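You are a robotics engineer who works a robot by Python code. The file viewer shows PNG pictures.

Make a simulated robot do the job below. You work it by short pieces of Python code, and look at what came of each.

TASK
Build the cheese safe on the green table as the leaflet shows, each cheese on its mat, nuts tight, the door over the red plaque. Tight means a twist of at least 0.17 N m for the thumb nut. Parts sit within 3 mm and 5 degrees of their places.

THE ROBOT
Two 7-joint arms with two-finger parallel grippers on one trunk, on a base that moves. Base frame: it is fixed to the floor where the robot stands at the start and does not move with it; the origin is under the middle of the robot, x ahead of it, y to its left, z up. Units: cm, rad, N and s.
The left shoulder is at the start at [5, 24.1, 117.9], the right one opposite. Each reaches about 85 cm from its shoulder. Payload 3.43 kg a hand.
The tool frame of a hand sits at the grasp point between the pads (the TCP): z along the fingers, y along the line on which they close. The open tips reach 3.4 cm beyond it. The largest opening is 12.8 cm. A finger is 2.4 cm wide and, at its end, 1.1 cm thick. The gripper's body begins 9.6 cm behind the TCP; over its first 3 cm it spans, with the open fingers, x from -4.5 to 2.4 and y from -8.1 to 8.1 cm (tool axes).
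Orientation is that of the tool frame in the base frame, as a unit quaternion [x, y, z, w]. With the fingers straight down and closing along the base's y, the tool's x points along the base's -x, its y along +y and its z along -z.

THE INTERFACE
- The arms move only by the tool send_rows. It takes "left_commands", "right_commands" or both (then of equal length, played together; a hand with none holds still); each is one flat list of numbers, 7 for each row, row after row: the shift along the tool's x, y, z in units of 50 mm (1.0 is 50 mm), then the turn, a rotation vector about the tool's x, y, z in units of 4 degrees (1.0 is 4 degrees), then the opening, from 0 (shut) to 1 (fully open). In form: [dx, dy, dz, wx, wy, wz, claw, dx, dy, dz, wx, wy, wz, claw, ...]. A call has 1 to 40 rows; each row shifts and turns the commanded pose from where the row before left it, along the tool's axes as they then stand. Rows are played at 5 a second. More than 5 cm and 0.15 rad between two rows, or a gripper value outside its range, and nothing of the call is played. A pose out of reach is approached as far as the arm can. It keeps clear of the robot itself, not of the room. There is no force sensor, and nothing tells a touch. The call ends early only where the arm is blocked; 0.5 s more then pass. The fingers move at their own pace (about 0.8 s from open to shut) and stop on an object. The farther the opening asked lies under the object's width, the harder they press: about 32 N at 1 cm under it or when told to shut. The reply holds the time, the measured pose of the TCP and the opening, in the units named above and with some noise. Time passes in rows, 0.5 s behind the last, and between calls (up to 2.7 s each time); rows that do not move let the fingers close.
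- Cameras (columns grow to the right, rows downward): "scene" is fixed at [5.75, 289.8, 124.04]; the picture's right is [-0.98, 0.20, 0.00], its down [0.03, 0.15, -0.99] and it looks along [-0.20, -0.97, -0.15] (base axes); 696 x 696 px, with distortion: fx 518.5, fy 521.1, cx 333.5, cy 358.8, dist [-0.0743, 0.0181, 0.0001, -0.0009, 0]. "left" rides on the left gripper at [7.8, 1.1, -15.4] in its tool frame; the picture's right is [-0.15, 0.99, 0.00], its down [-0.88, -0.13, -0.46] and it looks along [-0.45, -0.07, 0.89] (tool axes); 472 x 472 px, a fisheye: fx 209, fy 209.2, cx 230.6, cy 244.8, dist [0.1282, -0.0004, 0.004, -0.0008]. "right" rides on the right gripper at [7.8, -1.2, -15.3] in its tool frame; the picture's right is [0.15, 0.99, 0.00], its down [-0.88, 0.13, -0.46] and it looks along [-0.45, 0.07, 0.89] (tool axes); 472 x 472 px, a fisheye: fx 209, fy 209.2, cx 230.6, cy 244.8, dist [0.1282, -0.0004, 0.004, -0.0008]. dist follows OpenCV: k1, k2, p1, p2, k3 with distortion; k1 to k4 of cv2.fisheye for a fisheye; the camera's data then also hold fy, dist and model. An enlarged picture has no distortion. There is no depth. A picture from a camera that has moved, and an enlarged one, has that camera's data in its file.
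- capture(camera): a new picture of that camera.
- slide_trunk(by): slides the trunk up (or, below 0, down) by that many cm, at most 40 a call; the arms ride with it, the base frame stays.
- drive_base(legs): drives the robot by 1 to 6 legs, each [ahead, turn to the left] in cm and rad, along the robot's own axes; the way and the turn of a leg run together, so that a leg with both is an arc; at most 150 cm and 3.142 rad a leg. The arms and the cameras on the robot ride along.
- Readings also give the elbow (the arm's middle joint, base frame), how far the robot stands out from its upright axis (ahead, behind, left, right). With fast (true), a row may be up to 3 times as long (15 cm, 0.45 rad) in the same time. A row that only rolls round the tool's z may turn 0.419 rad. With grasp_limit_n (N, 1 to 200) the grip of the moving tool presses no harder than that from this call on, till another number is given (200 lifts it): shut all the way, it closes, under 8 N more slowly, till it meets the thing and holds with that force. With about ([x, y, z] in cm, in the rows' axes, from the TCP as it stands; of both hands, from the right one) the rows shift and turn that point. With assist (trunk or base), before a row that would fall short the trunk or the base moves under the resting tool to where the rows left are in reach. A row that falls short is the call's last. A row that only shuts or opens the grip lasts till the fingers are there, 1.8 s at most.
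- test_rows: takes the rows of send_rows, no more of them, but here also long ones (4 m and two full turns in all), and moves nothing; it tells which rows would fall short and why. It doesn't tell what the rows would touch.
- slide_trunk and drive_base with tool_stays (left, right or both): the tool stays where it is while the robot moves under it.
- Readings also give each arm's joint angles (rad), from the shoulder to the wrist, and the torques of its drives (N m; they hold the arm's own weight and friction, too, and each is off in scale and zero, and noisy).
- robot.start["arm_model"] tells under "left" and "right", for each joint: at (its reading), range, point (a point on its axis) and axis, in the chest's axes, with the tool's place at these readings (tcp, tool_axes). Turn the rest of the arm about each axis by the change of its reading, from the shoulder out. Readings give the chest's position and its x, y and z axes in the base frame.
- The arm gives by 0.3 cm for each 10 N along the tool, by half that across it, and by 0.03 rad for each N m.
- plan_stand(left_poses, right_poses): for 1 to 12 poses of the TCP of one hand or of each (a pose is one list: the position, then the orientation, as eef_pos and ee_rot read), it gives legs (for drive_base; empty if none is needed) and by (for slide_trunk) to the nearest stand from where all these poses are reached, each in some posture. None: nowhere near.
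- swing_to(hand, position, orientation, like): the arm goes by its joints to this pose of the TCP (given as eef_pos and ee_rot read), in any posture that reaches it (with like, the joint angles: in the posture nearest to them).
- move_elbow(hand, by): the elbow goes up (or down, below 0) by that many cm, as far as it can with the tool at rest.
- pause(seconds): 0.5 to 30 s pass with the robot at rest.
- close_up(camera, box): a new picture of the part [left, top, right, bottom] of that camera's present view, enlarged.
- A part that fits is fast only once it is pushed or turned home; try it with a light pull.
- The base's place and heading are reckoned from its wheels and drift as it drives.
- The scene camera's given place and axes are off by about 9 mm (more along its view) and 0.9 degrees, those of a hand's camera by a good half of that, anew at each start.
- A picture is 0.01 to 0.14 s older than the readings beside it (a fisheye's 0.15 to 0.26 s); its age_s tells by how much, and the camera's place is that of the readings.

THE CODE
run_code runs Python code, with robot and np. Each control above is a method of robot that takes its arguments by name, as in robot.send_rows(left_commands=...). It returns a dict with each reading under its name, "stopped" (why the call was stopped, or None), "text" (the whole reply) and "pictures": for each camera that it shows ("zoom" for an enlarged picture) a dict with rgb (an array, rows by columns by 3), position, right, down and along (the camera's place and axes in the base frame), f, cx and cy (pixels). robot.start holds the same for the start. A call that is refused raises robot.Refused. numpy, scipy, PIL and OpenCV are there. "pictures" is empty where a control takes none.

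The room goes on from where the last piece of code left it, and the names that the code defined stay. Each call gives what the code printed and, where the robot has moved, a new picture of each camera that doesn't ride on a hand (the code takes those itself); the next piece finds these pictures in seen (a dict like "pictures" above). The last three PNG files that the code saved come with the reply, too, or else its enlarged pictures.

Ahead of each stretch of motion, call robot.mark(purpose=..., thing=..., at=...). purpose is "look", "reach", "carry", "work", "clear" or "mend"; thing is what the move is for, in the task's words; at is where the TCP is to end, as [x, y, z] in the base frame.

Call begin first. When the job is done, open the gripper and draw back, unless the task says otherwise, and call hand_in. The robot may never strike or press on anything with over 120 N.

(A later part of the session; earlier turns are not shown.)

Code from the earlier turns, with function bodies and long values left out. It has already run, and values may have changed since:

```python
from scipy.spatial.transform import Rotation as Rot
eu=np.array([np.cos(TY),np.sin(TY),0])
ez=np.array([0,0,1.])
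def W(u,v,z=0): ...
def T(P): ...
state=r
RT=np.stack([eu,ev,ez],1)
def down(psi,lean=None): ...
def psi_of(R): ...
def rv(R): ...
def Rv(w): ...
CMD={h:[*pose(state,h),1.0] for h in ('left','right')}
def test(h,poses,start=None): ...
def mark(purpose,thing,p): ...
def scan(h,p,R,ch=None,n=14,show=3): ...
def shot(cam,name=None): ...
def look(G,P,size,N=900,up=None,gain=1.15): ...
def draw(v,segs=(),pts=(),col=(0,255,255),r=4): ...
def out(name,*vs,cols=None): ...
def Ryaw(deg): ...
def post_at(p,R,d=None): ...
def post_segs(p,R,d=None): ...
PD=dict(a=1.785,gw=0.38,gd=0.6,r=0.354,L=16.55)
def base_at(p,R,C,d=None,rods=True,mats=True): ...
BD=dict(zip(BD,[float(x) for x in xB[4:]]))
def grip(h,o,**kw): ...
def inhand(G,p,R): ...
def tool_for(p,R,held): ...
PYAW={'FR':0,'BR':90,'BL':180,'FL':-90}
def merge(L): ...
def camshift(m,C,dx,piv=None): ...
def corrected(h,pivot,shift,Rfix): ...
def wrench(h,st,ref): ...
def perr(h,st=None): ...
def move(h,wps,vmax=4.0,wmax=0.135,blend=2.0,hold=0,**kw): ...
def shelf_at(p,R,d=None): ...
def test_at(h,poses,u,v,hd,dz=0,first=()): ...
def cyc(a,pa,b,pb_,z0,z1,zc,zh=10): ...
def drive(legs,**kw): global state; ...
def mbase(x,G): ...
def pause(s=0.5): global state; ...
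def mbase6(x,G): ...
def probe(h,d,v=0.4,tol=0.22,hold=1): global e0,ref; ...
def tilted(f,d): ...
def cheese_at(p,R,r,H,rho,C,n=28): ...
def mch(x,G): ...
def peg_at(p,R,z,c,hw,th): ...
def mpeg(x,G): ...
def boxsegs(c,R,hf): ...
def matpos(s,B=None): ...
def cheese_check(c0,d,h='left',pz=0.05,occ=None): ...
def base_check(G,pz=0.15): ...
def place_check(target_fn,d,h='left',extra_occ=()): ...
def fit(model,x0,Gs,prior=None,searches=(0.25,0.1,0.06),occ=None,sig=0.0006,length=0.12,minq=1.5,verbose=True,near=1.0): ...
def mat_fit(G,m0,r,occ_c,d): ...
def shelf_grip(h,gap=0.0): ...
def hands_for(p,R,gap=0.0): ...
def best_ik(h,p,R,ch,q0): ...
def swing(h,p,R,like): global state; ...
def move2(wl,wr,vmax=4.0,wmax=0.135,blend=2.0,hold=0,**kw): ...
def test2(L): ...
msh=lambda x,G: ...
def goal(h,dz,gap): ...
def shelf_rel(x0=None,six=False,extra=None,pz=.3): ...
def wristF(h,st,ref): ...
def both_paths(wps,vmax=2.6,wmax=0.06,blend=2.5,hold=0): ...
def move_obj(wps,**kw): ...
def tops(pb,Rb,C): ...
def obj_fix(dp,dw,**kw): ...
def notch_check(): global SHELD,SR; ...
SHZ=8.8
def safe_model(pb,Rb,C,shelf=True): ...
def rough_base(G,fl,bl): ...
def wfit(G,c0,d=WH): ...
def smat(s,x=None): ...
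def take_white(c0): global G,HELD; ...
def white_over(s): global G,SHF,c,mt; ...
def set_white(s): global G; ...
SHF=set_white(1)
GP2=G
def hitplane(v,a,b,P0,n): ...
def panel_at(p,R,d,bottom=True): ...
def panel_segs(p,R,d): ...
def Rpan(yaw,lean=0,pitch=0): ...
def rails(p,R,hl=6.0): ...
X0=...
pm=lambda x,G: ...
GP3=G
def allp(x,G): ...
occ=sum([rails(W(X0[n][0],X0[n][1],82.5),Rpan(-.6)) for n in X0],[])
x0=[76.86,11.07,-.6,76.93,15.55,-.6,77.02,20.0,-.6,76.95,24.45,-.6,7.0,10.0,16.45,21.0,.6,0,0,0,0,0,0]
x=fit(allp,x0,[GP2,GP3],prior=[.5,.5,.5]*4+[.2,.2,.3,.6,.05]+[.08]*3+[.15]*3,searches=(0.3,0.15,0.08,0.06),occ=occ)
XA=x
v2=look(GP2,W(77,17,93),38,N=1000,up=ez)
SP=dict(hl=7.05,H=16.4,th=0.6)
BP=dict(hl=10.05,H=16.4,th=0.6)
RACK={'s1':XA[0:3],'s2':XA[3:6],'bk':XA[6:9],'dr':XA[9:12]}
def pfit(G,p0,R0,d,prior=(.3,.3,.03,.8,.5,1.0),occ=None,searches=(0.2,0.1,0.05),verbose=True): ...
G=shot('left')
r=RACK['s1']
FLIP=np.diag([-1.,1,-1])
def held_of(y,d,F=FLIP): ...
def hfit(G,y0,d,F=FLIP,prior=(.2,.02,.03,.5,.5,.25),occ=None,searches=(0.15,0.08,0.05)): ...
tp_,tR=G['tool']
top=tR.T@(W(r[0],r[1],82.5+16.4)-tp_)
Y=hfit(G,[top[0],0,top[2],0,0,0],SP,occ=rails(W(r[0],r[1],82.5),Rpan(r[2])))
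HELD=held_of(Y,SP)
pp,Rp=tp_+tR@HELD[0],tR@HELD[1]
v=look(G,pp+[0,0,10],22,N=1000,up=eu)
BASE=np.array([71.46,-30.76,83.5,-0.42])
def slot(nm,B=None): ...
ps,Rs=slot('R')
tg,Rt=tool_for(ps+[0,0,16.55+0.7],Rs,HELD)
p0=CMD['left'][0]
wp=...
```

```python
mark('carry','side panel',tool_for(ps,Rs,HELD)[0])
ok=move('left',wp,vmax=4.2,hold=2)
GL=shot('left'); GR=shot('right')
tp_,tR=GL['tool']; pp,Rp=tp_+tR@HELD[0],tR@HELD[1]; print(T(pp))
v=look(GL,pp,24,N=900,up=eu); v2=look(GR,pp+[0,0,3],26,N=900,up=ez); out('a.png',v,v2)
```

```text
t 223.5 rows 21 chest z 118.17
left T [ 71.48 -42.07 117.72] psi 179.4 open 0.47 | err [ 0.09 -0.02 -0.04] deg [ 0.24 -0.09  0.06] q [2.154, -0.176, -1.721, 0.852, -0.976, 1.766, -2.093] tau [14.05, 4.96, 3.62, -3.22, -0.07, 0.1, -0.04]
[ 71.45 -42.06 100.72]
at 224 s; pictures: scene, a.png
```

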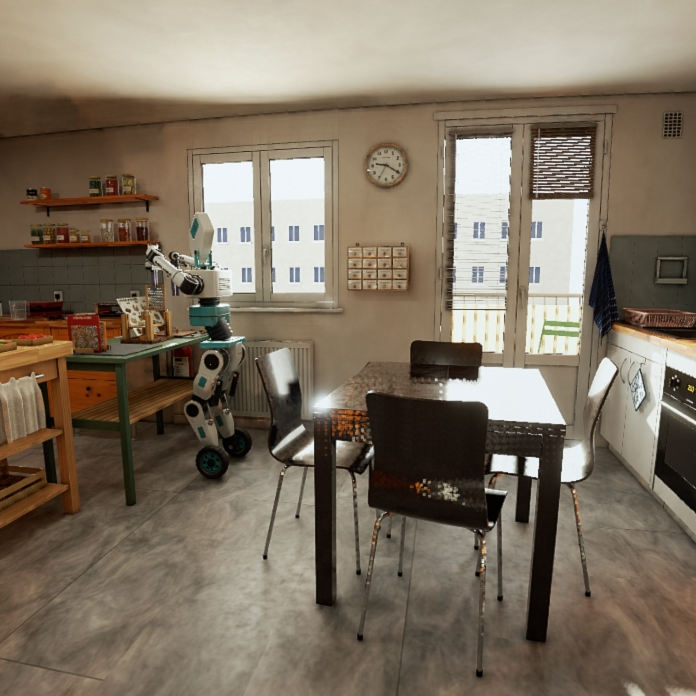

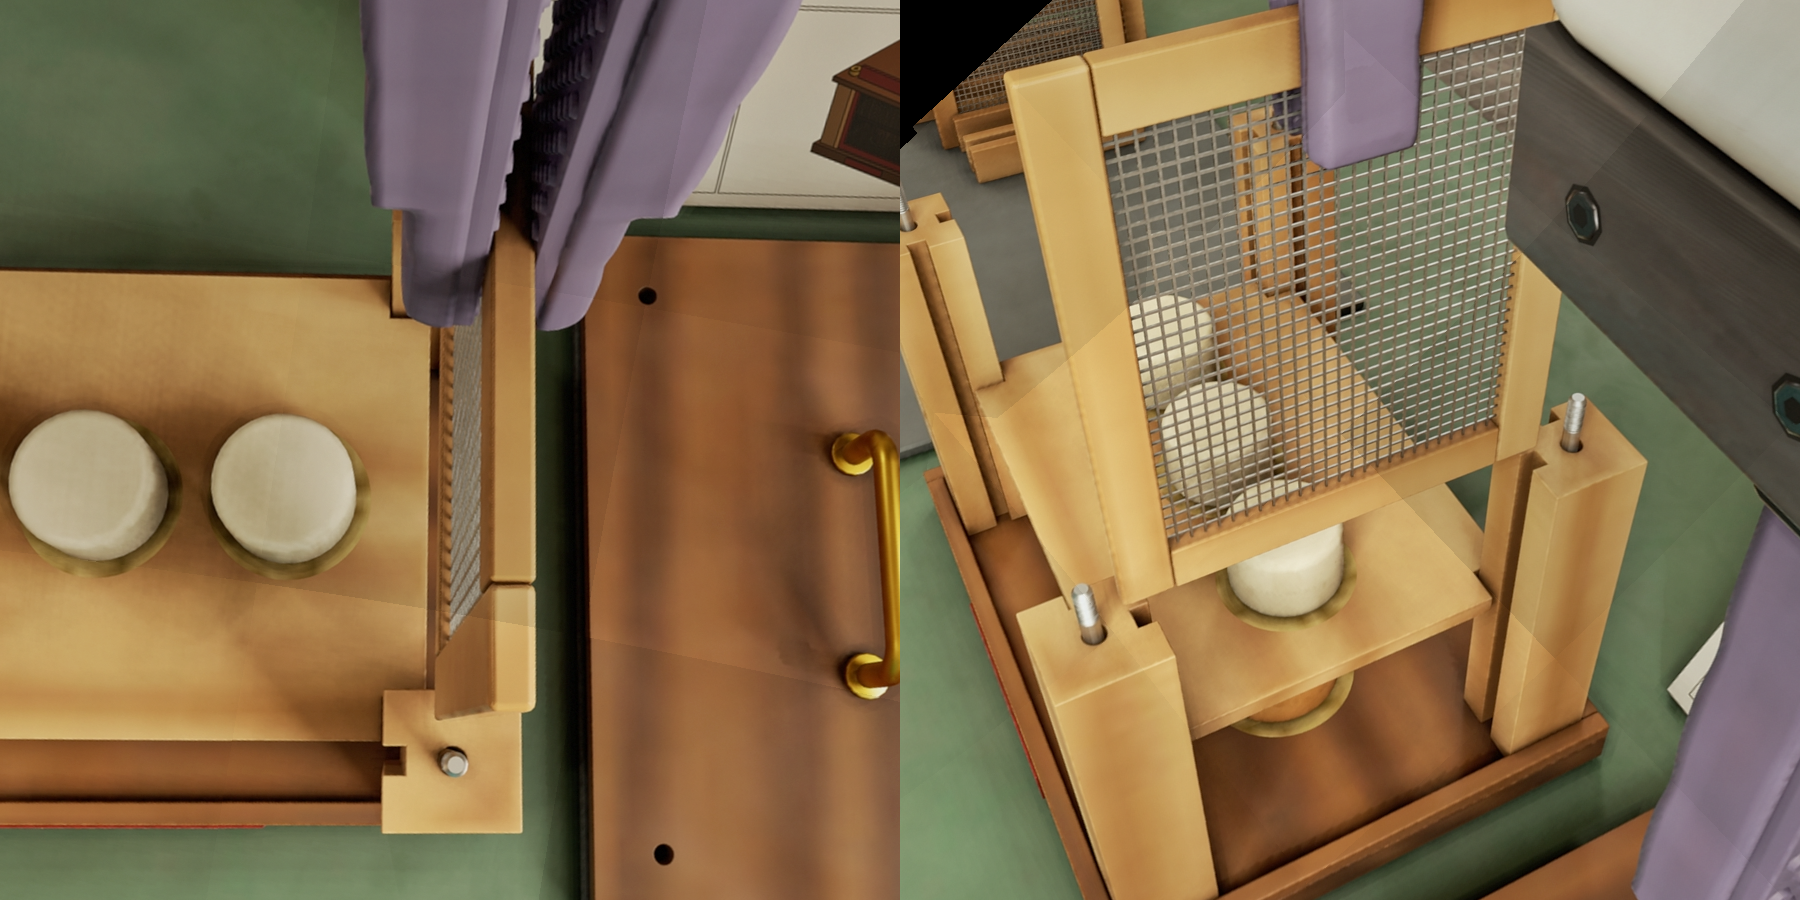

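```python
PN=['FR','BR','BL','FL']
def postpose(n,pb,Rb,o=(0,0,0)):
    return pb+Rb@[(-1 if n[0]=='F' else 1)*BD['hu']+o[0],(1 if n[1]=='L' else -1)*BD['hv']+o[1],PD['L']],Rb@Rv([0,0,np.radians(PYAW[n]+o[2])])
INS=[]   # panels in place
ENDS={'R':('FR','BR'),'L':('FL','BL'),'B':('BR','BL'),'F':('FR','FL')}
def inpanel(nm,pb,Rb):
    off={'R':[0,-BD['hv'],0],'L':[0,BD['hv'],0],'B':[BD['hu'],0,0],'F':[-BD['hu'],0,0]}[nm]
    return pb+Rb@off,Rb@Rv([0,0,np.pi/2 if nm in'BF' else 0]),SP if nm in'RL' else BP
def pjoint(Gs,hand,Y0,d,F,nm,searches=(0.25,0.12,0.06),yprior=(.15,.02,.06,.4,.4,.25),name='a.png',size=5):
    Gh=[G for G in Gs if G['cam']==hand][0]; tp_,tR=Gh['tool']
    def parts(x):
        hp,hR=held_of(x[:6],d,F); pb=W(*x[6:9]); Rb=Rv(RT@np.radians([x[10],x[11],0]))@Ryaw(x[9])
        return tp_+tR@hp,tR@hR,pb,Rb,{n:postpose(n,pb,Rb,x[12+3*i:15+3*i]) for i,n in enumerate(PN)}
    def mdl(x,G):
        pp,Rp,pb,Rb,PO=parts(x); C=G['full']['position']
        sh=shelf_at(pb+Rb@[0,0,SHZ],Rb); 
        m=merge([panel_at(pp,Rp,d),base_at(pb,Rb,C,mats=False)]+[post_at(*PO[n]) for n in PN])
        m=(m[0],m[1],m[2]+sh[2]+[panel_at(*inpanel(k,pb,Rb))[2][0] for k in INS])
        return m if G is Gh else camshift(m,C,x[24:30])
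    x=fit(mdl,np.r_[Y0,BASE,0,0,np.zeros(18)],Gs,prior=[*yprior,.3,.3,.08,.3,.1,.1]+[.05,.05,1.0]*4+[.12]*3+[.2]*3,searches=searches,verbose=False)
    pp,Rp,pb,Rb,PO=parts(x); print('Y',x[:6],'base',x[6:12],'\nposts',x[12:24].reshape(4,3).round(2).tolist(),'cam',x[24:30],[(len(o[1])) for o in fit.O])
    vs=[]; gs=[]; es=[]
    for n in ENDS[nm]:
        q,Rq=PO[n]; other=PO[[k for k in ENDS[nm] if k!=n][0]][0]; dirs=[Rq@a for a in([1,0,0],[0,1,0],[-1,0,0],[0,-1,0])]; a=max(dirs,key=lambda a:a@(other-q))
        g=q+a*(PD['a']-PD['gd']); e=min([pp+s*d['hl']*Rp[:,0] for s in(-1,1)],key=lambda e:np.linalg.norm(e-g)); gs.append(g); es.append(e)
        print(n,'corner - groove bottom',T(e-g))
        for G in Gs:
            off=(lambda P:P) if G is Gh else (lambda P:camshift((np.atleast_2d(P),np.atleast_2d(P),[]),G['full']['position'],x[24:30])[0])
            v=look(G,g,size,N=480,up=None); draw(v,[off(np.array(s)) for s in panel_segs(pp,Rp,d)]); draw(v,[off(np.array(s)) for s in post_segs(q,Rq)],col=(255,0,0)); vs+= [dict(rgb=v['rgb']),v]
    out(name,*vs,cols=2*len(Gs))
    ax=gs[1]-gs[0]; ax[2]=0; ax/=np.linalg.norm(ax); ax*=np.sign(ax@Rp[:,0]); Rs=np.stack([ax,np.cross(ez,ax),ez],1); gm=(gs[0]+gs[1])/2
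    print('gap',round(np.linalg.norm(gs[1]-gs[0])-2*d['hl'],3),'middle off',T(pp-gm),'turn needed',T(np.degrees(rv(Rs@Rp.T))))
    return dict(x=x,pp=pp,Rp=Rp,gm=gm,Rs=Rs,pb=pb,Rb=Rb,PO=PO)
J=pjoint([GL,GR],'left',Y,SP,FLIP,'R')
```

```text
Y [ 0.02 -0.01  0.57 -0.05  0.1  -0.04] base [ 71.65 -30.87  83.42  -0.38   0.16   0.08] 
posts [[0.09, 0.02, 0.29], [0.08, -0.03, 0.43], [0.04, 0.02, -0.42], [0.07, -0.01, 0.84]] cam [-0.16  0.19  0.06 -0.06 -0.09  0.19] [271, 372]
FR corner - groove bottom [-0.14  0.19  0.81]
BR corner - groove bottom [-0.32  0.18  0.83]
gap 0.174 middle off [-0.23  0.18  0.82] turn needed [-0.35  0.01  0.05]
at 224 s; pictures: a.png
```

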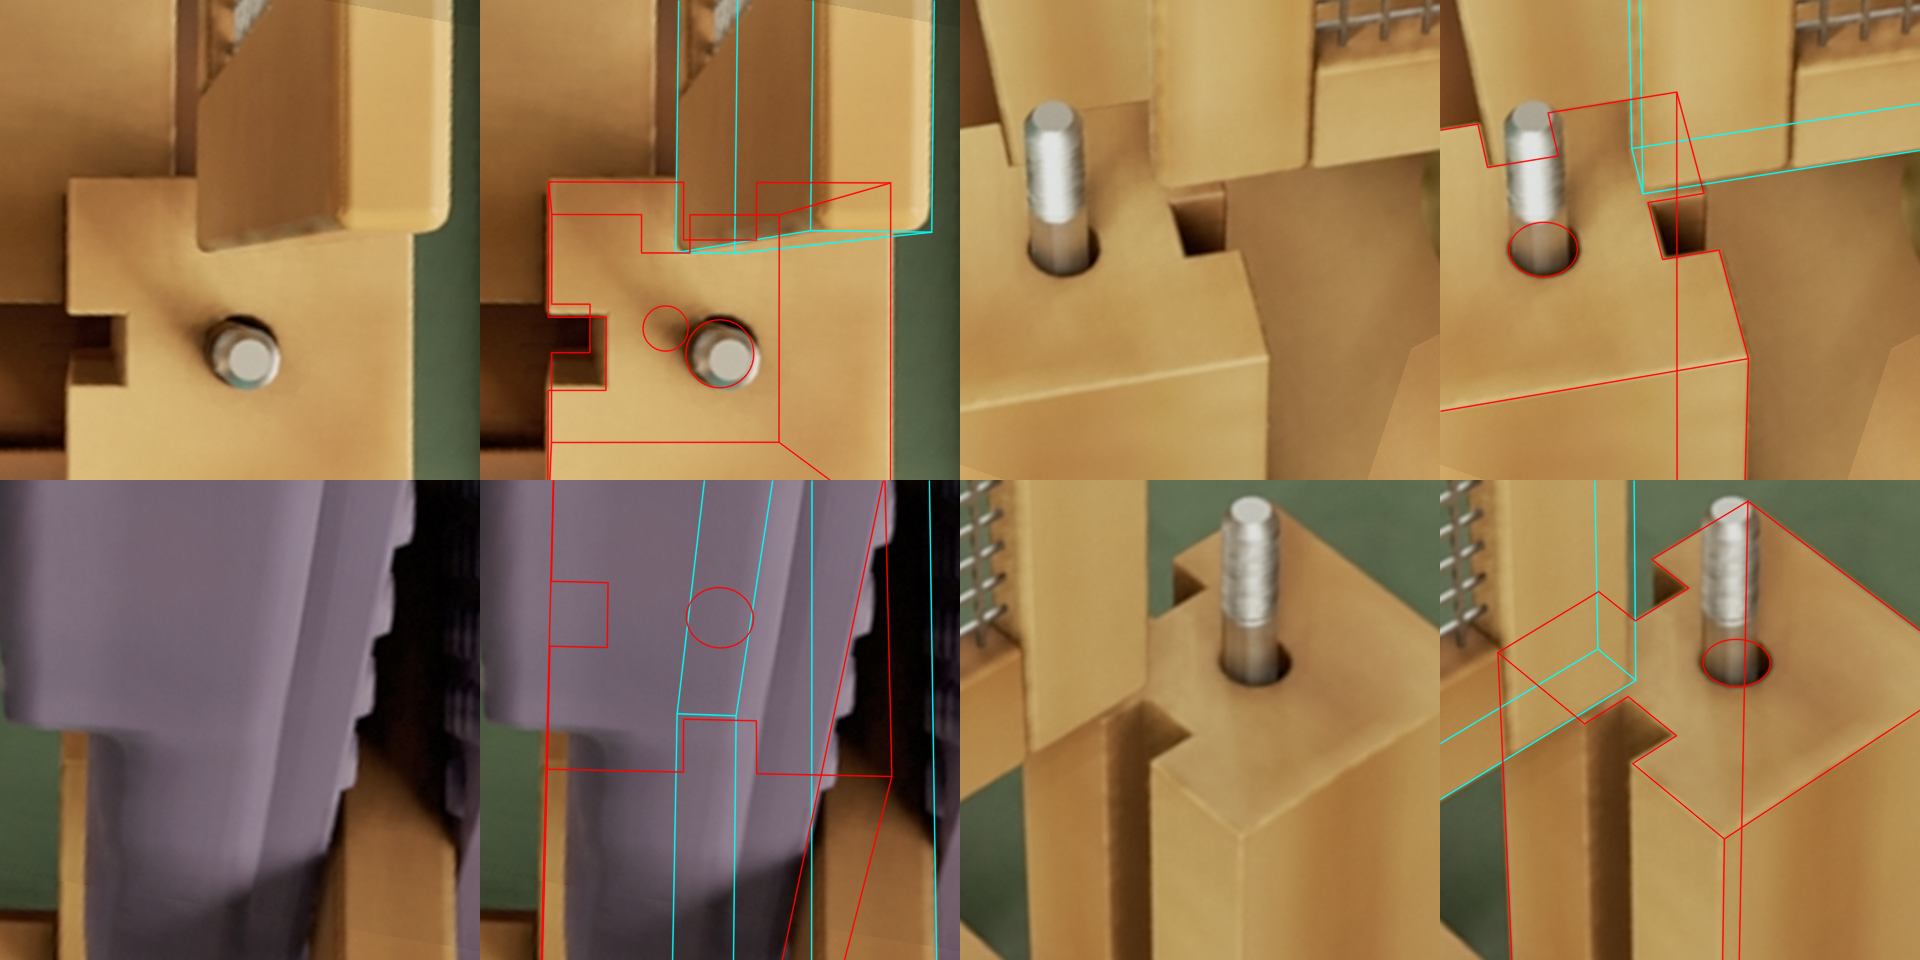

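```python
def pcorrect(h,J,z,rot=1.0):
    Rs=J['Rs']; zb=J['Rb'][:,2]; ax=Rs[:,0]-zb*(Rs[:,0]@zb); Rs=np.stack([ax,np.cross(zb,ax),zb],1)
    w=rv(Rot.from_matrix(Rs).as_matrix()@J['Rp'].T)*rot; print('turn',T(np.degrees(w)))
    return corrected(h,J['pp'],J['gm']+[0,0,z]-J['pp'],Rv(w))
p,R=pcorrect('left',J,0.2)
ok=move('left',[dict(p=p,R=R,n=2)],blend=0.01,hold=2)
GL=shot('left'); GR=shot('right'); Y=J['x'][:6]; BASE=np.r_[J['x'][6:8],83.47,J['x'][9]]
J=pjoint([GL,GR],'left',Y,SP,FLIP,'R')
```

```text
turn [-0.18  0.09  0.05]
t 224.6 rows 5 chest z 118.17
left T [ 71.47 -42.12 117.07] psi 179.4 open 0.47 | err [-0.18  0.06 -0.07] deg [ 0.43 -0.18  0.01] q [2.143, -0.18, -1.726, 0.855, -0.983, 1.756, -2.093] tau [13.71, 5.01, 3.41, -3.44, -0.09, 0.12, -0.03]
Y [ 0.03 -0.01  0.53 -0.04 -0.01 -0.06] base [ 71.55 -30.8   83.41  -0.26   0.13   0.02] 
posts [[0.07, 0.02, 0.26], [0.08, -0.03, 0.39], [0.01, -0.0, -0.38], [0.06, 0.0, 0.69]] cam [-0.03  0.1   0.07 -0.    0.03  0.09] [269, 370]
FR corner - groove bottom [0.05 0.07 0.23]
BR corner - groove bottom [-0.14  0.05  0.26]
gap 0.194 middle off [-0.05  0.06  0.24] turn needed [-0.33  0.13  0.11]
at 225 s; pictures: scene, a.png
```

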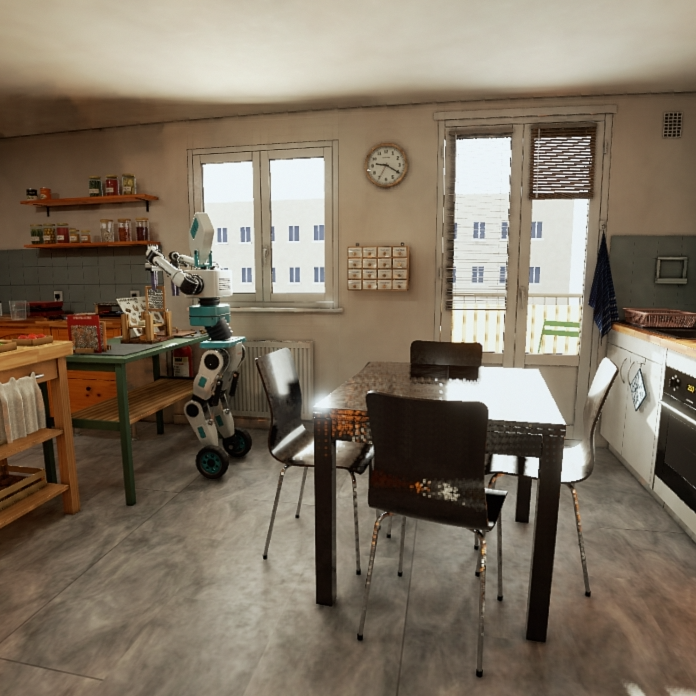

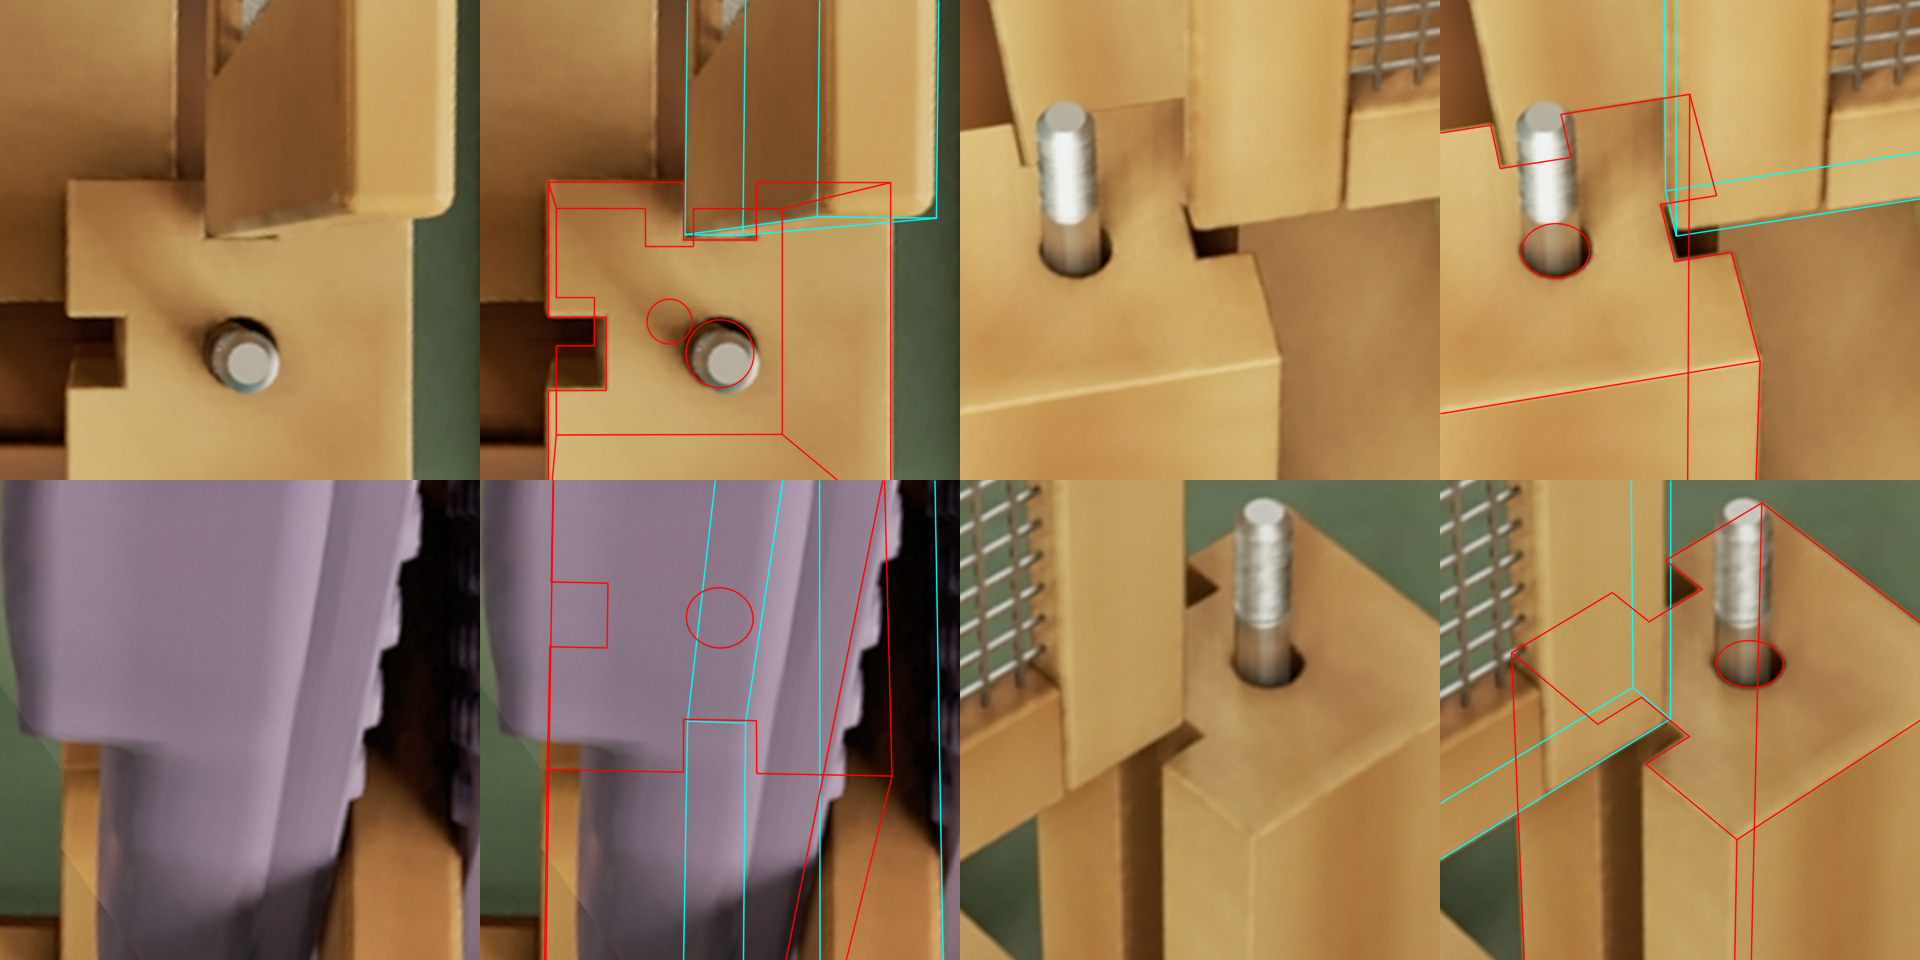

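```python
ref=state; e0=perr('left')
p,R=pcorrect('left',J,0.15,rot=0.5)
ok=move('left',[dict(p=p,R=R,n=1),dict(p=p-[0,0,0.65],n=2)],blend=0.01,hold=1)
print('lag',perr('left')-e0,'wrench',wrench('left',state,ref))
GL=shot('left'); GR=shot('right'); Y=J['x'][:6]; BASE=np.r_[J['x'][6:8],83.47,J['x'][9]]
J=pjoint([GL,GR],'left',Y,SP,FLIP,'R')
```

```text
turn [-0.1   0.07  0.05]
t 225.7 rows 5 chest z 118.17
left T [ 71.56 -42.19 116.51] psi 179.4 open 0.47 | err [-0.16  0.02  0.12] deg [ 0.17 -0.21 -0.04] q [2.135, -0.164, -1.726, 0.887, -0.988, 1.731, -2.08] tau [13.43, 4.08, 3.76, -3.38, 0.03, -0.09, -0.08]
lag [ 0.02 -0.04  0.18] wrench (array([-1.57,  3.31, -0.38]), array([-0.48, -0.42,  0.07]))
Y [ 0.02 -0.01  0.51 -0.09 -0.01 -0.11] base [ 71.61 -30.91  83.36  -0.27   0.05   0.08] 
posts [[0.07, 0.01, 0.26], [0.08, -0.03, 0.39], [0.02, -0.01, -0.37], [0.07, -0.0, 0.75]] cam [-0.14  0.18  0.06  0.06 -0.09  0.1 ] [268, 369]
FR corner - groove bottom [ 0.14 -0.01 -0.34]
BR corner - groove bottom [-0.06 -0.02 -0.28]
gap 0.193 middle off [ 0.04 -0.02 -0.31] turn needed [0.01 0.19 0.06]
at 226 s; pictures: scene, a.png
```

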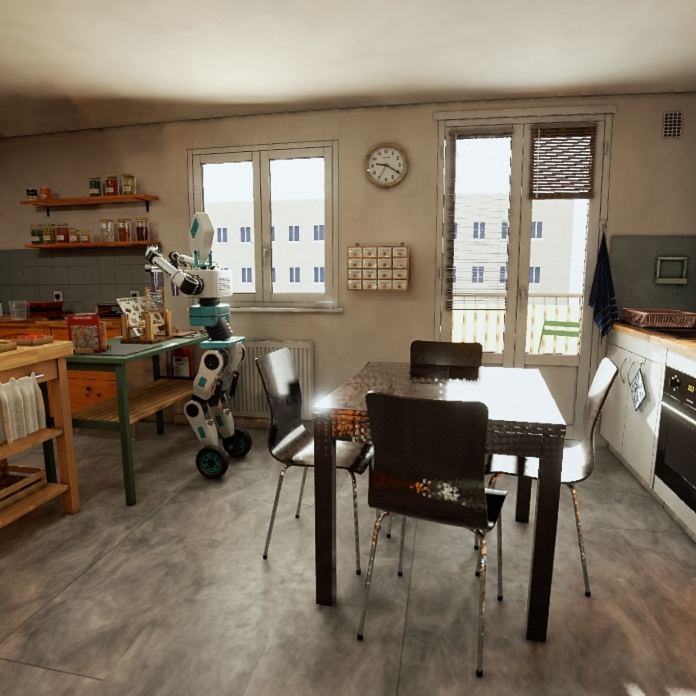

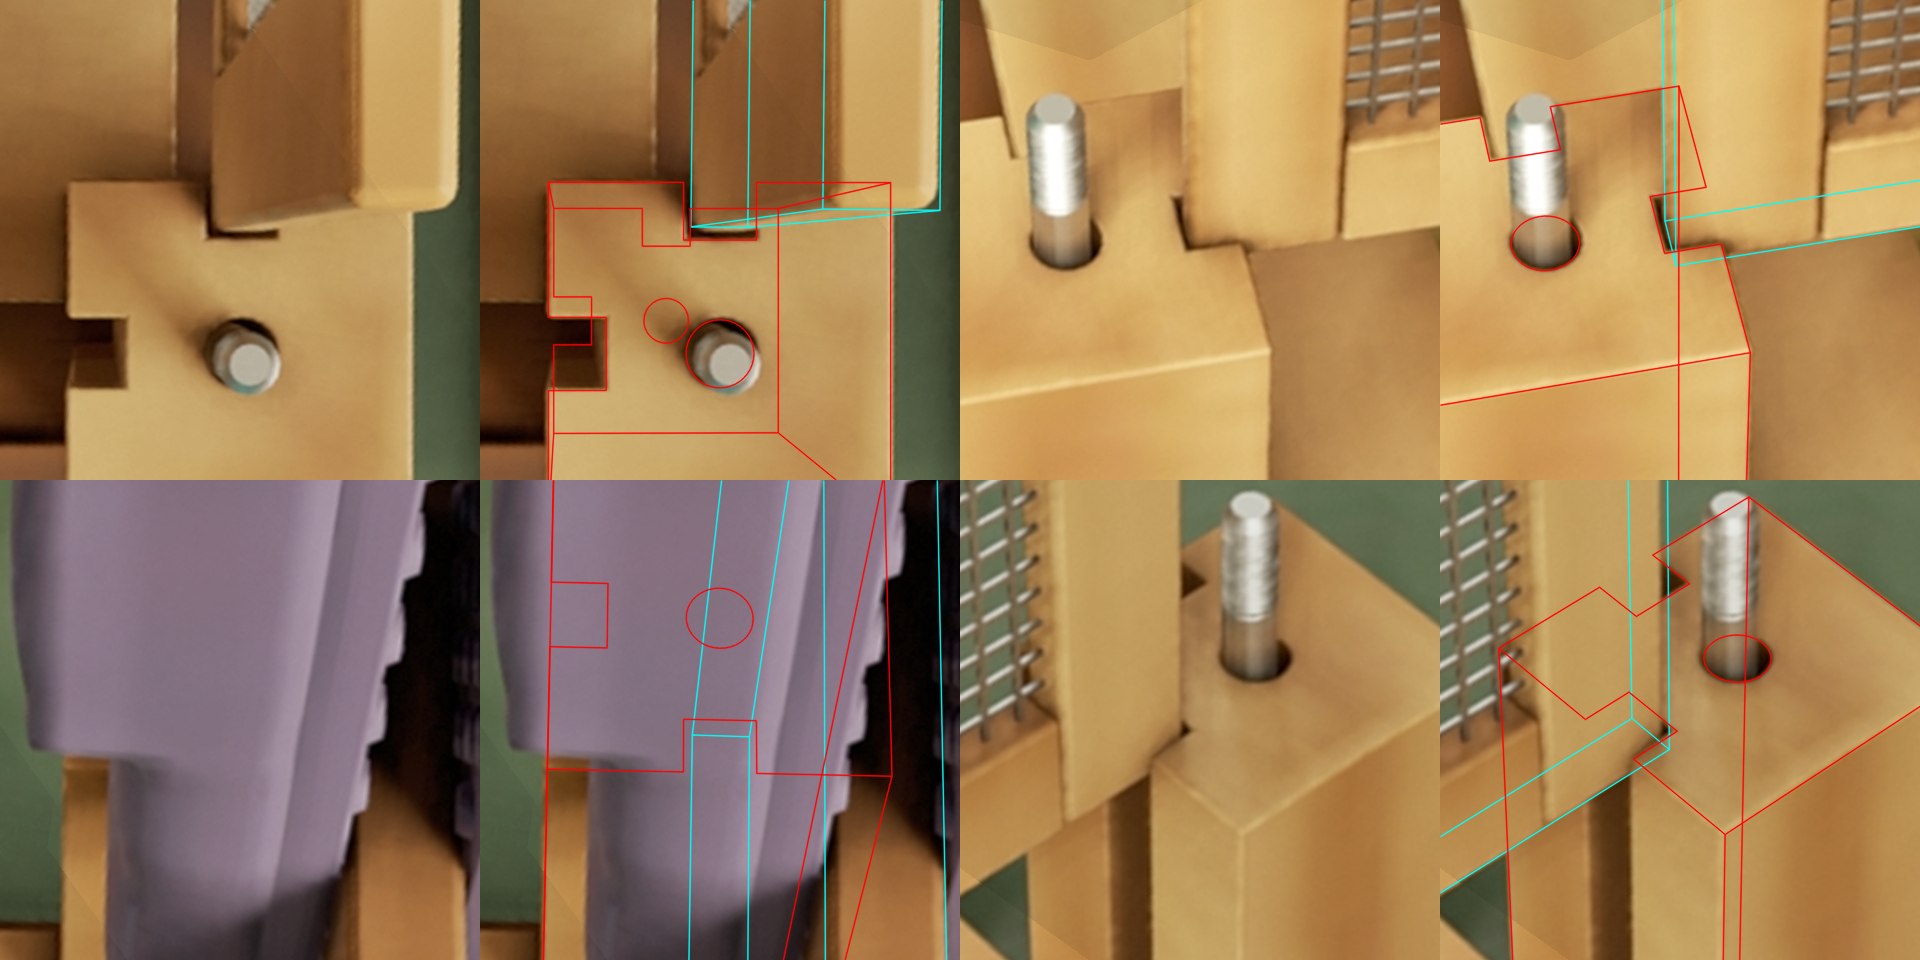

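```python
ref=state; e0=perr('left')
p,R=pcorrect('left',J,-0.31,rot=0.6); pz=p.copy()
ok=move('left',[dict(p=p-[0,0,0.6],R=R,n=1),dict(p=p-[0,0,8.3],v=1.3)],blend=1.0,hold=1)
print('lag',perr('left')-e0,'wrench',wrench('left',state,ref))
GL=shot('left'); GR=shot('right'); Y=J['x'][:6]; BASE=np.r_[J['x'][6:8],83.47,J['x'][9]]
J=pjoint([GL,GR],'left',Y,SP,FLIP,'R')
```

```text
turn [0.03 0.17 0.04]
t 227.7 rows 9 chest z 118.16
left T [ 71.75 -42.19 108.07] psi 179.4 open 0.47 | err [ 0.03  0.02 -0.02] deg [-0.05 -0.06 -0.08] q [2.026, -0.11, -1.803, 1.082, -1.037, 1.552, -2.002] tau [13.99, 3.78, 4.51, -3.25, -0.08, 0.07, -0.02]
lag [ 0.18  0.   -0.14] wrench (array([ 1.21,  0.42, -1.51]), array([-0.1 ,  0.17,  0.01]))
Y [-0.01 -0.04  0.68 -0.15 -0.27  0.03] base [ 71.7  -30.92  83.3   -0.26  -0.11   0.  ] 
posts [[0.07, 0.02, 0.34], [0.08, -0.02, 0.32], [-0.02, -0.06, -0.52], [0.06, -0.01, 0.68]] cam [-0.2   0.1   0.02  0.23 -0.09  0.09] [237, 367]
FR corner - groove bottom [ 0.2  -0.03 -8.88]
BR corner - groove bottom [ 0.   -0.07 -8.87]
gap 0.198 middle off [ 0.1  -0.05 -8.88] turn needed [0.02 0.05 0.16]
at 228 s; pictures: scene, a.png
```

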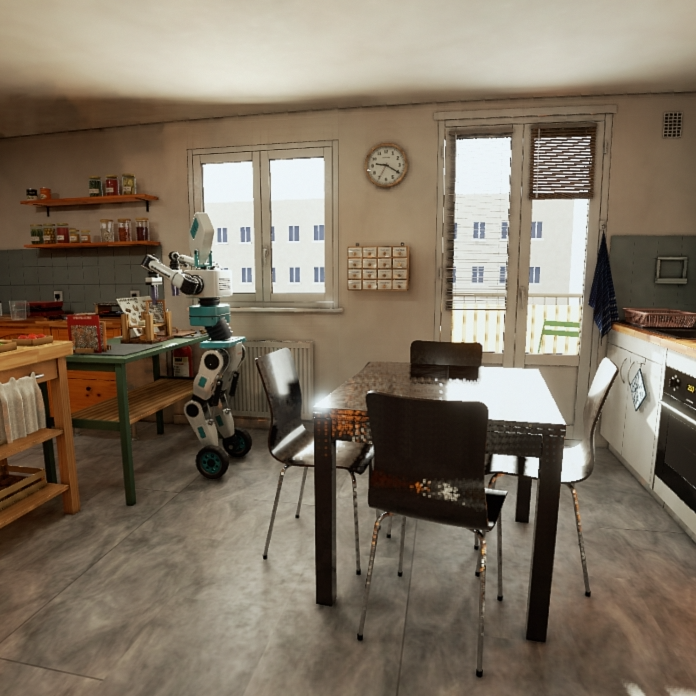

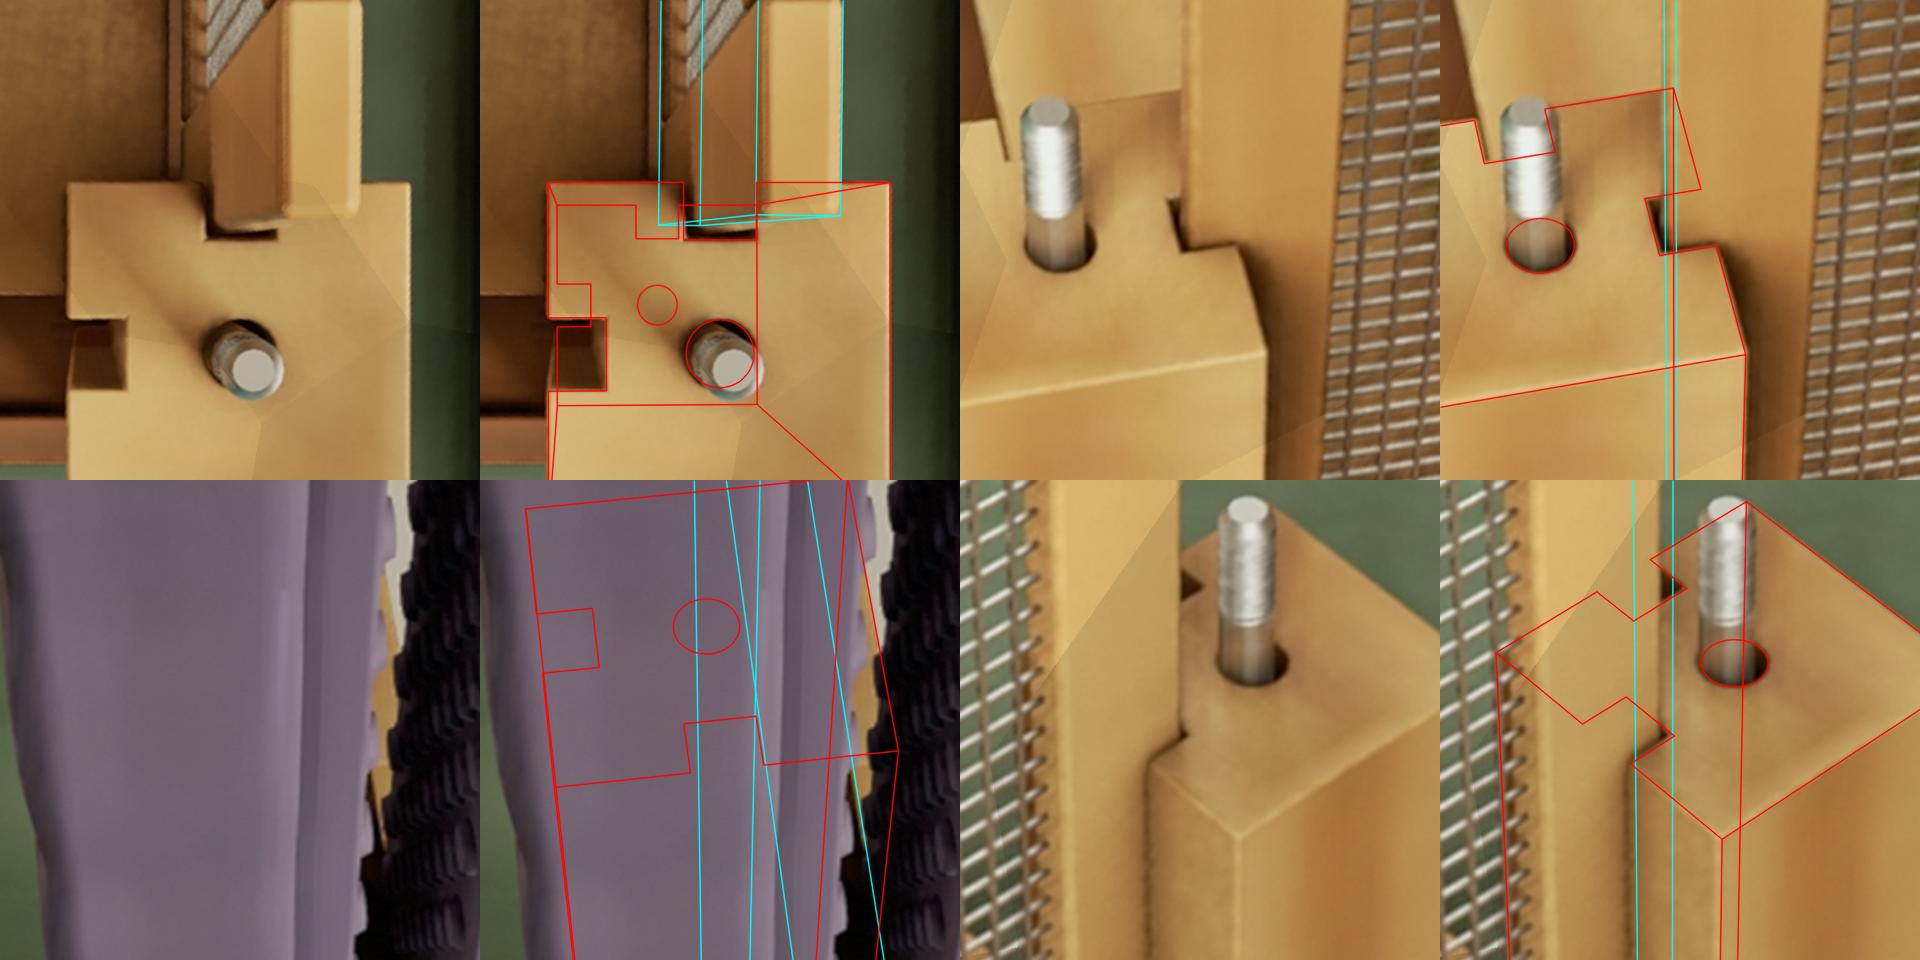

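```python
ref=state; e0=perr('left')
p=CMD['left'][0]+RT@[-0.08,0.04,0]
ok=move('left',[dict(p=p-[0,0,1],n=1),dict(p=p-[0,0,7.0],v=1.5),dict(p=p-[0,0,7.72],v=0.6)],blend=1.0,hold=1)
print('lag',perr('left')-e0,'wrench',wrench('left',state,ref))
if ok:
    mark('clear','side panel',CMD['left'][0]+[0,0,7]); grip('left',0.15)
GL=shot('left'); GR=shot('right')
v=look(GR,W(71.5,-42,94),26,N=900,up=ez); v2=look(GL,W(71.5,-42,99),24,N=900,up=eu); out('a.png',v,v2)
```

```text
t 229.5 rows 9 chest z 118.17
left T [ 71.62 -42.14 100.44] psi 179.4 open 0.47 | err [-0.03  0.03  0.07] deg [-0.02 -0.17 -0.08] q [1.913, -0.093, -1.868, 1.185, -1.124, 1.412, -1.946] tau [13.68, 2.96, 3.88, -2.36, -0.26, -0.11, 0.02]
lag [-0.05  0.01  0.09] wrench (array([ 3.35, -1.04,  2.35]), array([ 0.19,  1.16, -0.09]))
t 230.3 rows 1 chest z 118.15
left T [ 71.67 -42.05 100.46] psi 179.4 open 1.9 | err [0.02 0.11 0.09] deg [ 0.11 -0.26 -0.08] q [1.913, -0.091, -1.869, 1.187, -1.126, 1.408, -1.944] tau [14.23, 3.17, 4.95, -2.75, -0.04, 0.11, -0.03]
at 230 s; pictures: scene, a.png
```

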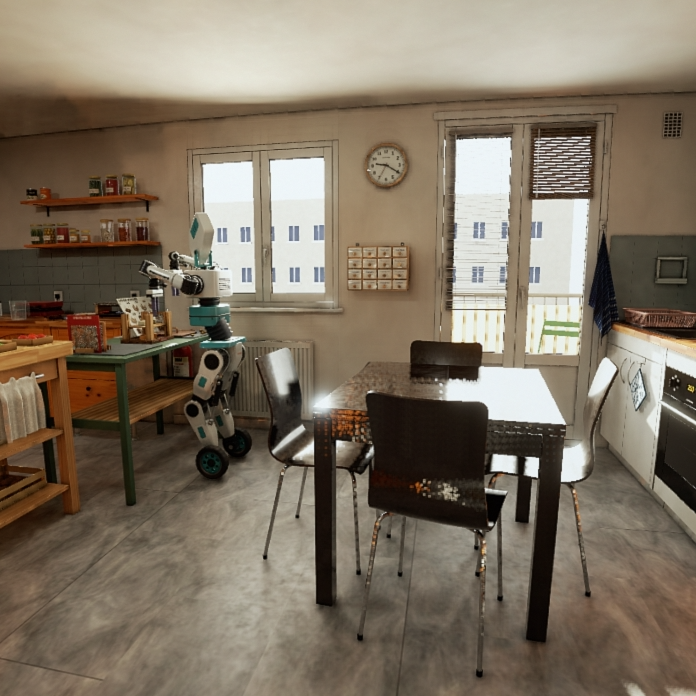

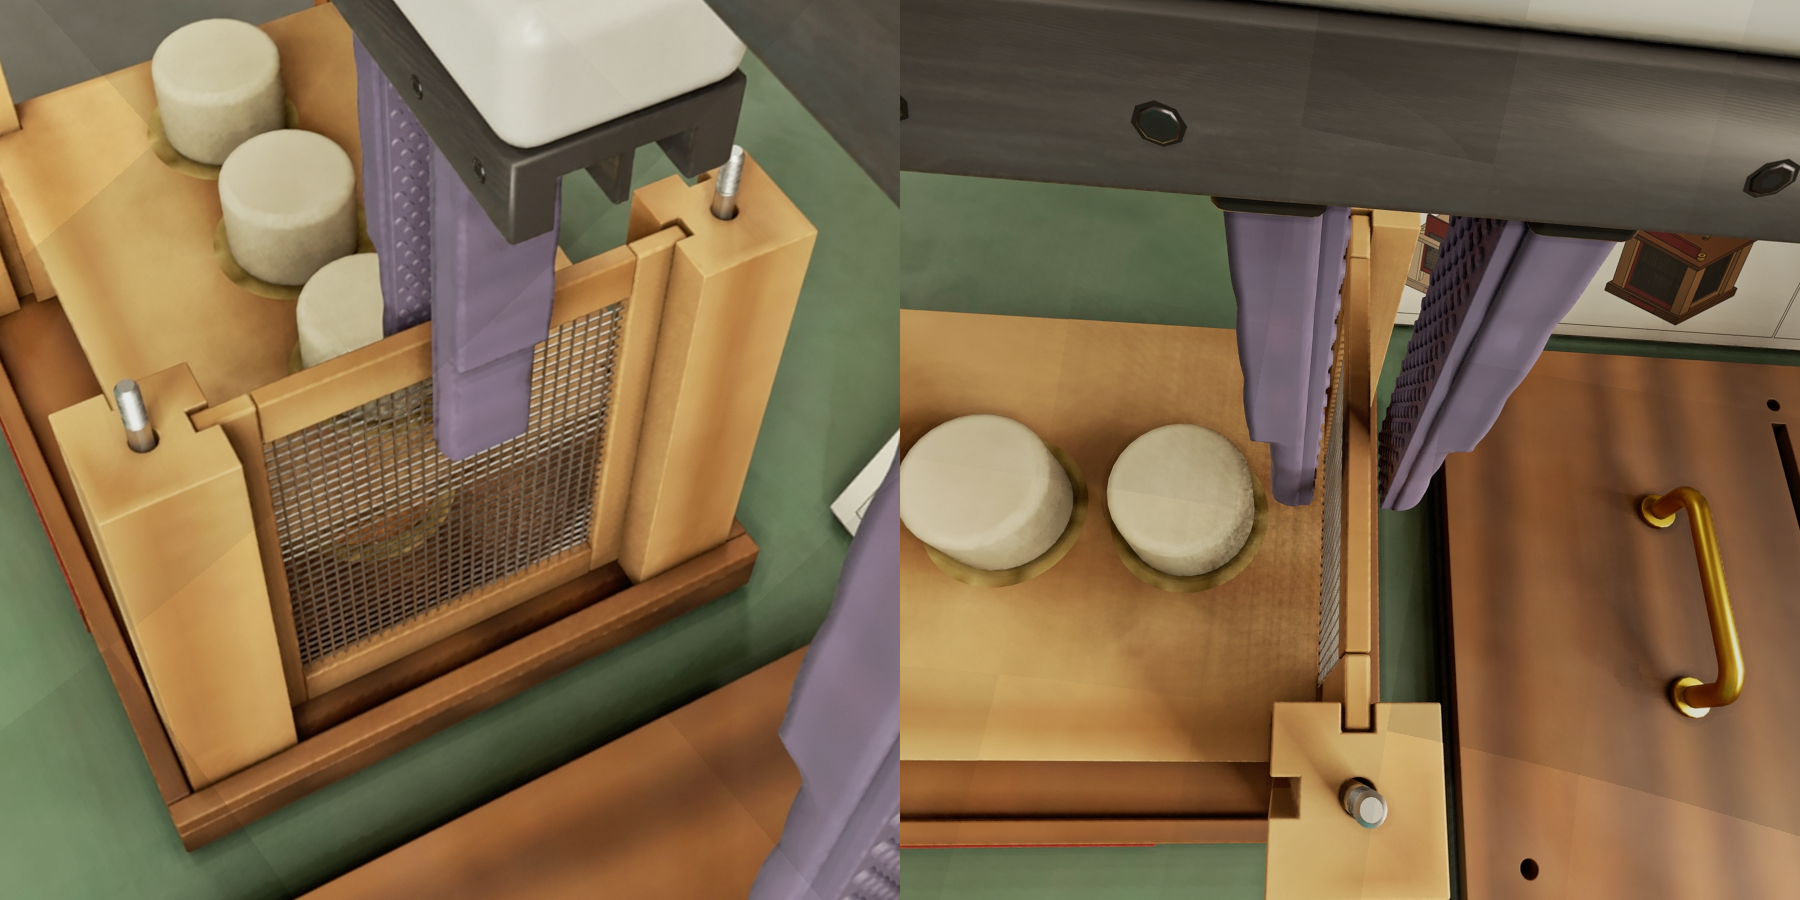

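```python
INS=['R']; BASE=np.array([71.6,-30.86,83.45,-0.28])
p0=CMD['left'][0]
for nm in('s2','bk','dr'):
    r=RACK[nm]; H=20.75 if nm=='dr' else 16.4; g=W(r[0],r[1],82.5+H+0.5)
    for ps_ in (179.5,359.5):
        print(nm,ps_); test('left',[(p0+[0,0,7],CMD['left'][1]),(W(74,-10,108),down((180+ps_)/2)),(g+[0,0,6],down(ps_)),(g,down(ps_)),(g+[0,0,5],down(ps_))])
        scan('left',g,down(ps_))
```

```text
s2 179.5
left hand would fall short: row 3, 4, 5 (row 3: joint 7 at its end (1 is at the shoulder); short by 1.7 cm and 0.0 rad; another posture of the arm reaches the last pose; with assist the robot looks for a place from which the rows are in reach)
    q [ 1.89  1.07 -1.92  1.17  1.74 -1.57  0.09] margin 0.44 j6 elbow [ 46.83  16.29 122.76]
    q [ 1.83 -0.04  1.82  1.17  1.23  1.46  2.08] margin 0.36 j2 elbow [ 60.52  -9.64 125.7 ]
    q [ 1.62 -0.06  1.48  1.17 -1.58 -1.67 -1.1 ] margin 0.33 j6 elbow [ 61.39 -10.14 119.9 ]
s2 359.5
every row is in reach
    q [ 1.82  1.08 -1.8   1.17 -1.46  1.61  0.09] margin 0.40 j6 elbow [ 46.87  16.44 121.69]
    q [ 1.88 -0.03  1.9   1.17 -1.98 -1.41  2.09] margin 0.37 j2 elbow [ 60.19  -9.26 126.89]
    q [-0.87  2.27  0.45  1.17 -0.94  1.29 -0.03] margin 0.28 j1 elbow [ 47.76  13.15 130.1 ]
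bk 179.5
left hand would fall short: row 3, 4, 5 (row 3: joint 7 at its end (1 is at the shoulder); short by 6.1 cm and 0.0 rad; another posture of the arm reaches the last pose; with assist the robot looks for a place from which the rows are in reach)
    q [ 1.77  0.09  1.74  1.01 -1.84 -1.52 -1.07] margin 0.49 j6 elbow [ 60.58  -5.32 123.99]
    q [ 1.94  1.04 -2.05  1.01  1.81 -1.54 -0.07] margin 0.47 j6 elbow [ 47.15  15.94 123.48]
    q [1.75 0.09 1.7  1.01 1.34 1.54 2.07] margin 0.47 j6 elbow [ 60.71  -5.42 123.39]
bk 359.5
every row is in reach
    q [ 1.62  0.09  1.47  1.01  1.58  1.68 -1.09] margin 0.33 j6 elbow [ 61.12  -5.49 119.87]
    q [-0.92  2.27  0.43  1.01 -0.89  1.32 -0.18] margin 0.23 j1 elbow [ 48.28  13.25 129.11]
    q [ 2.16  0.93 -2.54  1.01  2.12 -1.38  3.  ] margin 0.00 j7 elbow [ 47.78  14.3  127.57]
dr 179.5
left hand would fall short: row 3, 4, 5 (row 3: joint 7 at its end (1 is at the shoulder); short by 10.9 cm and 0.0 rad; another posture of the arm reaches the last pose; with assist the robot looks for a place from which the rows are in reach)
    q [-0.98  2.3   0.47  0.71  2.3  -1.49 -0.37] margin 0.17 j1 elbow [ 49.49  12.54 128.51]
    q [-0.93  2.41  0.1   0.71 -0.5   1.41  2.67] margin 0.15 j2 elbow [ 50.65  10.46 130.4 ]
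    q [ 1.97  0.96 -2.06  0.71 -1.31  1.64  2.85] margin 0.15 j7 elbow [ 48.82  14.47 124.73]
dr 359.5
every row is in reach
    q [ 1.82  0.3   1.69  0.71 -1.87 -1.63  2.15] margin 0.38 j6 elbow [ 58.82   0.77 125.07]
    q [ 1.73  0.29  1.47  0.71  1.51  1.72 -1.01] margin 0.29 j6 elbow [ 59.28   0.73 122.85]
    q [ 1.75  0.99 -1.52  0.71 -1.66  1.77 -0.28] margin 0.23 j6 elbow [ 49.17  14.85 121.51]
at 230 s; pictures: scene
```

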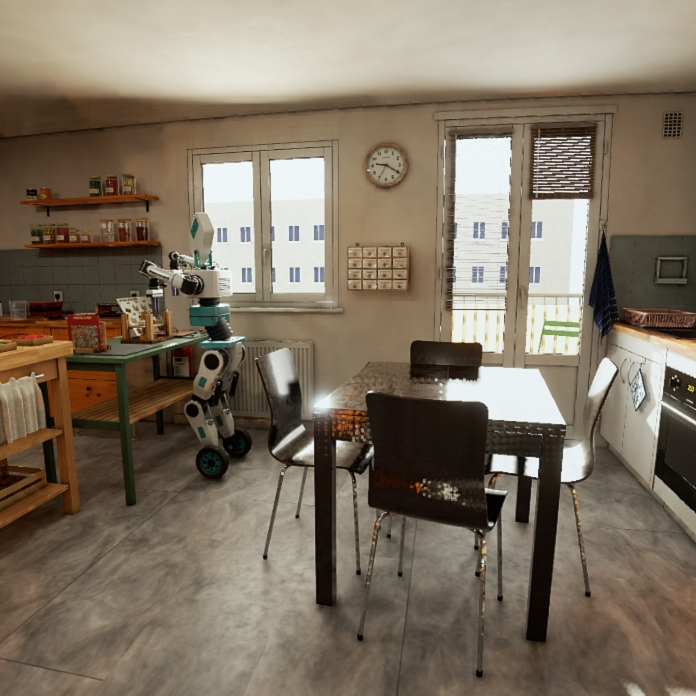

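```python
F0=np.diag([1.,-1,-1])
r=RACK['s2']; g=W(r[0],r[1],82.5+16.4+0.45); Rg=down(359.5)
mark('reach','side panel',g)
ok=move('left',[dict(p=p0+[0,0,6.5],v=3),dict(p=W(74,-13,108),R=down(268),o=0.18),dict(p=g+RT@[0,-0.6,6.5],R=down(356)),dict(p=g+[0,0,4.6],R=Rg,n=1)],vmax=4.5,wmax=0.148,hold=2)
G=shot('left'); occ=sum([rails(W(RACK[n][0],RACK[n][1],82.5),Rpan(-.5)) for n in RACK],[])
pp,Rp=pfit(G,W(r[0],r[1],82.5),Rpan(r[2]),SP,prior=(.3,.3,.03,.15,.1,.4),occ=occ,searches=(0.3,0.15,0.06)); print(T(pp))
v=look(G,pp+[0,0,10],26,N=900,up=-eu); draw(v,panel_segs(pp,Rp,SP)); out('a.png',v)
```

```text
t 236.0 rows 28 chest z 118.16
left T [ 76.89  15.64 104.12] psi -0.5 open 2.33 | err [0.01 0.2  0.17] deg [ 0.43  0.2  -0.01] q [2.122, 1.002, -2.171, 1.131, -1.265, 1.587, 0.052] tau [11.93, -5.69, 5.26, -2.03, -0.15, 0.03, -0.06]
fit [-0.321, 0.069, -0.013, 0.029, 0.039, 0.248] 
 sd [0.008, 0.008, 0.022, 0.031, 0.037, 0.05] [(78, 62, 0.55)]
[76.56 15.51 82.49]
at 236 s; pictures: scene, a.png
```

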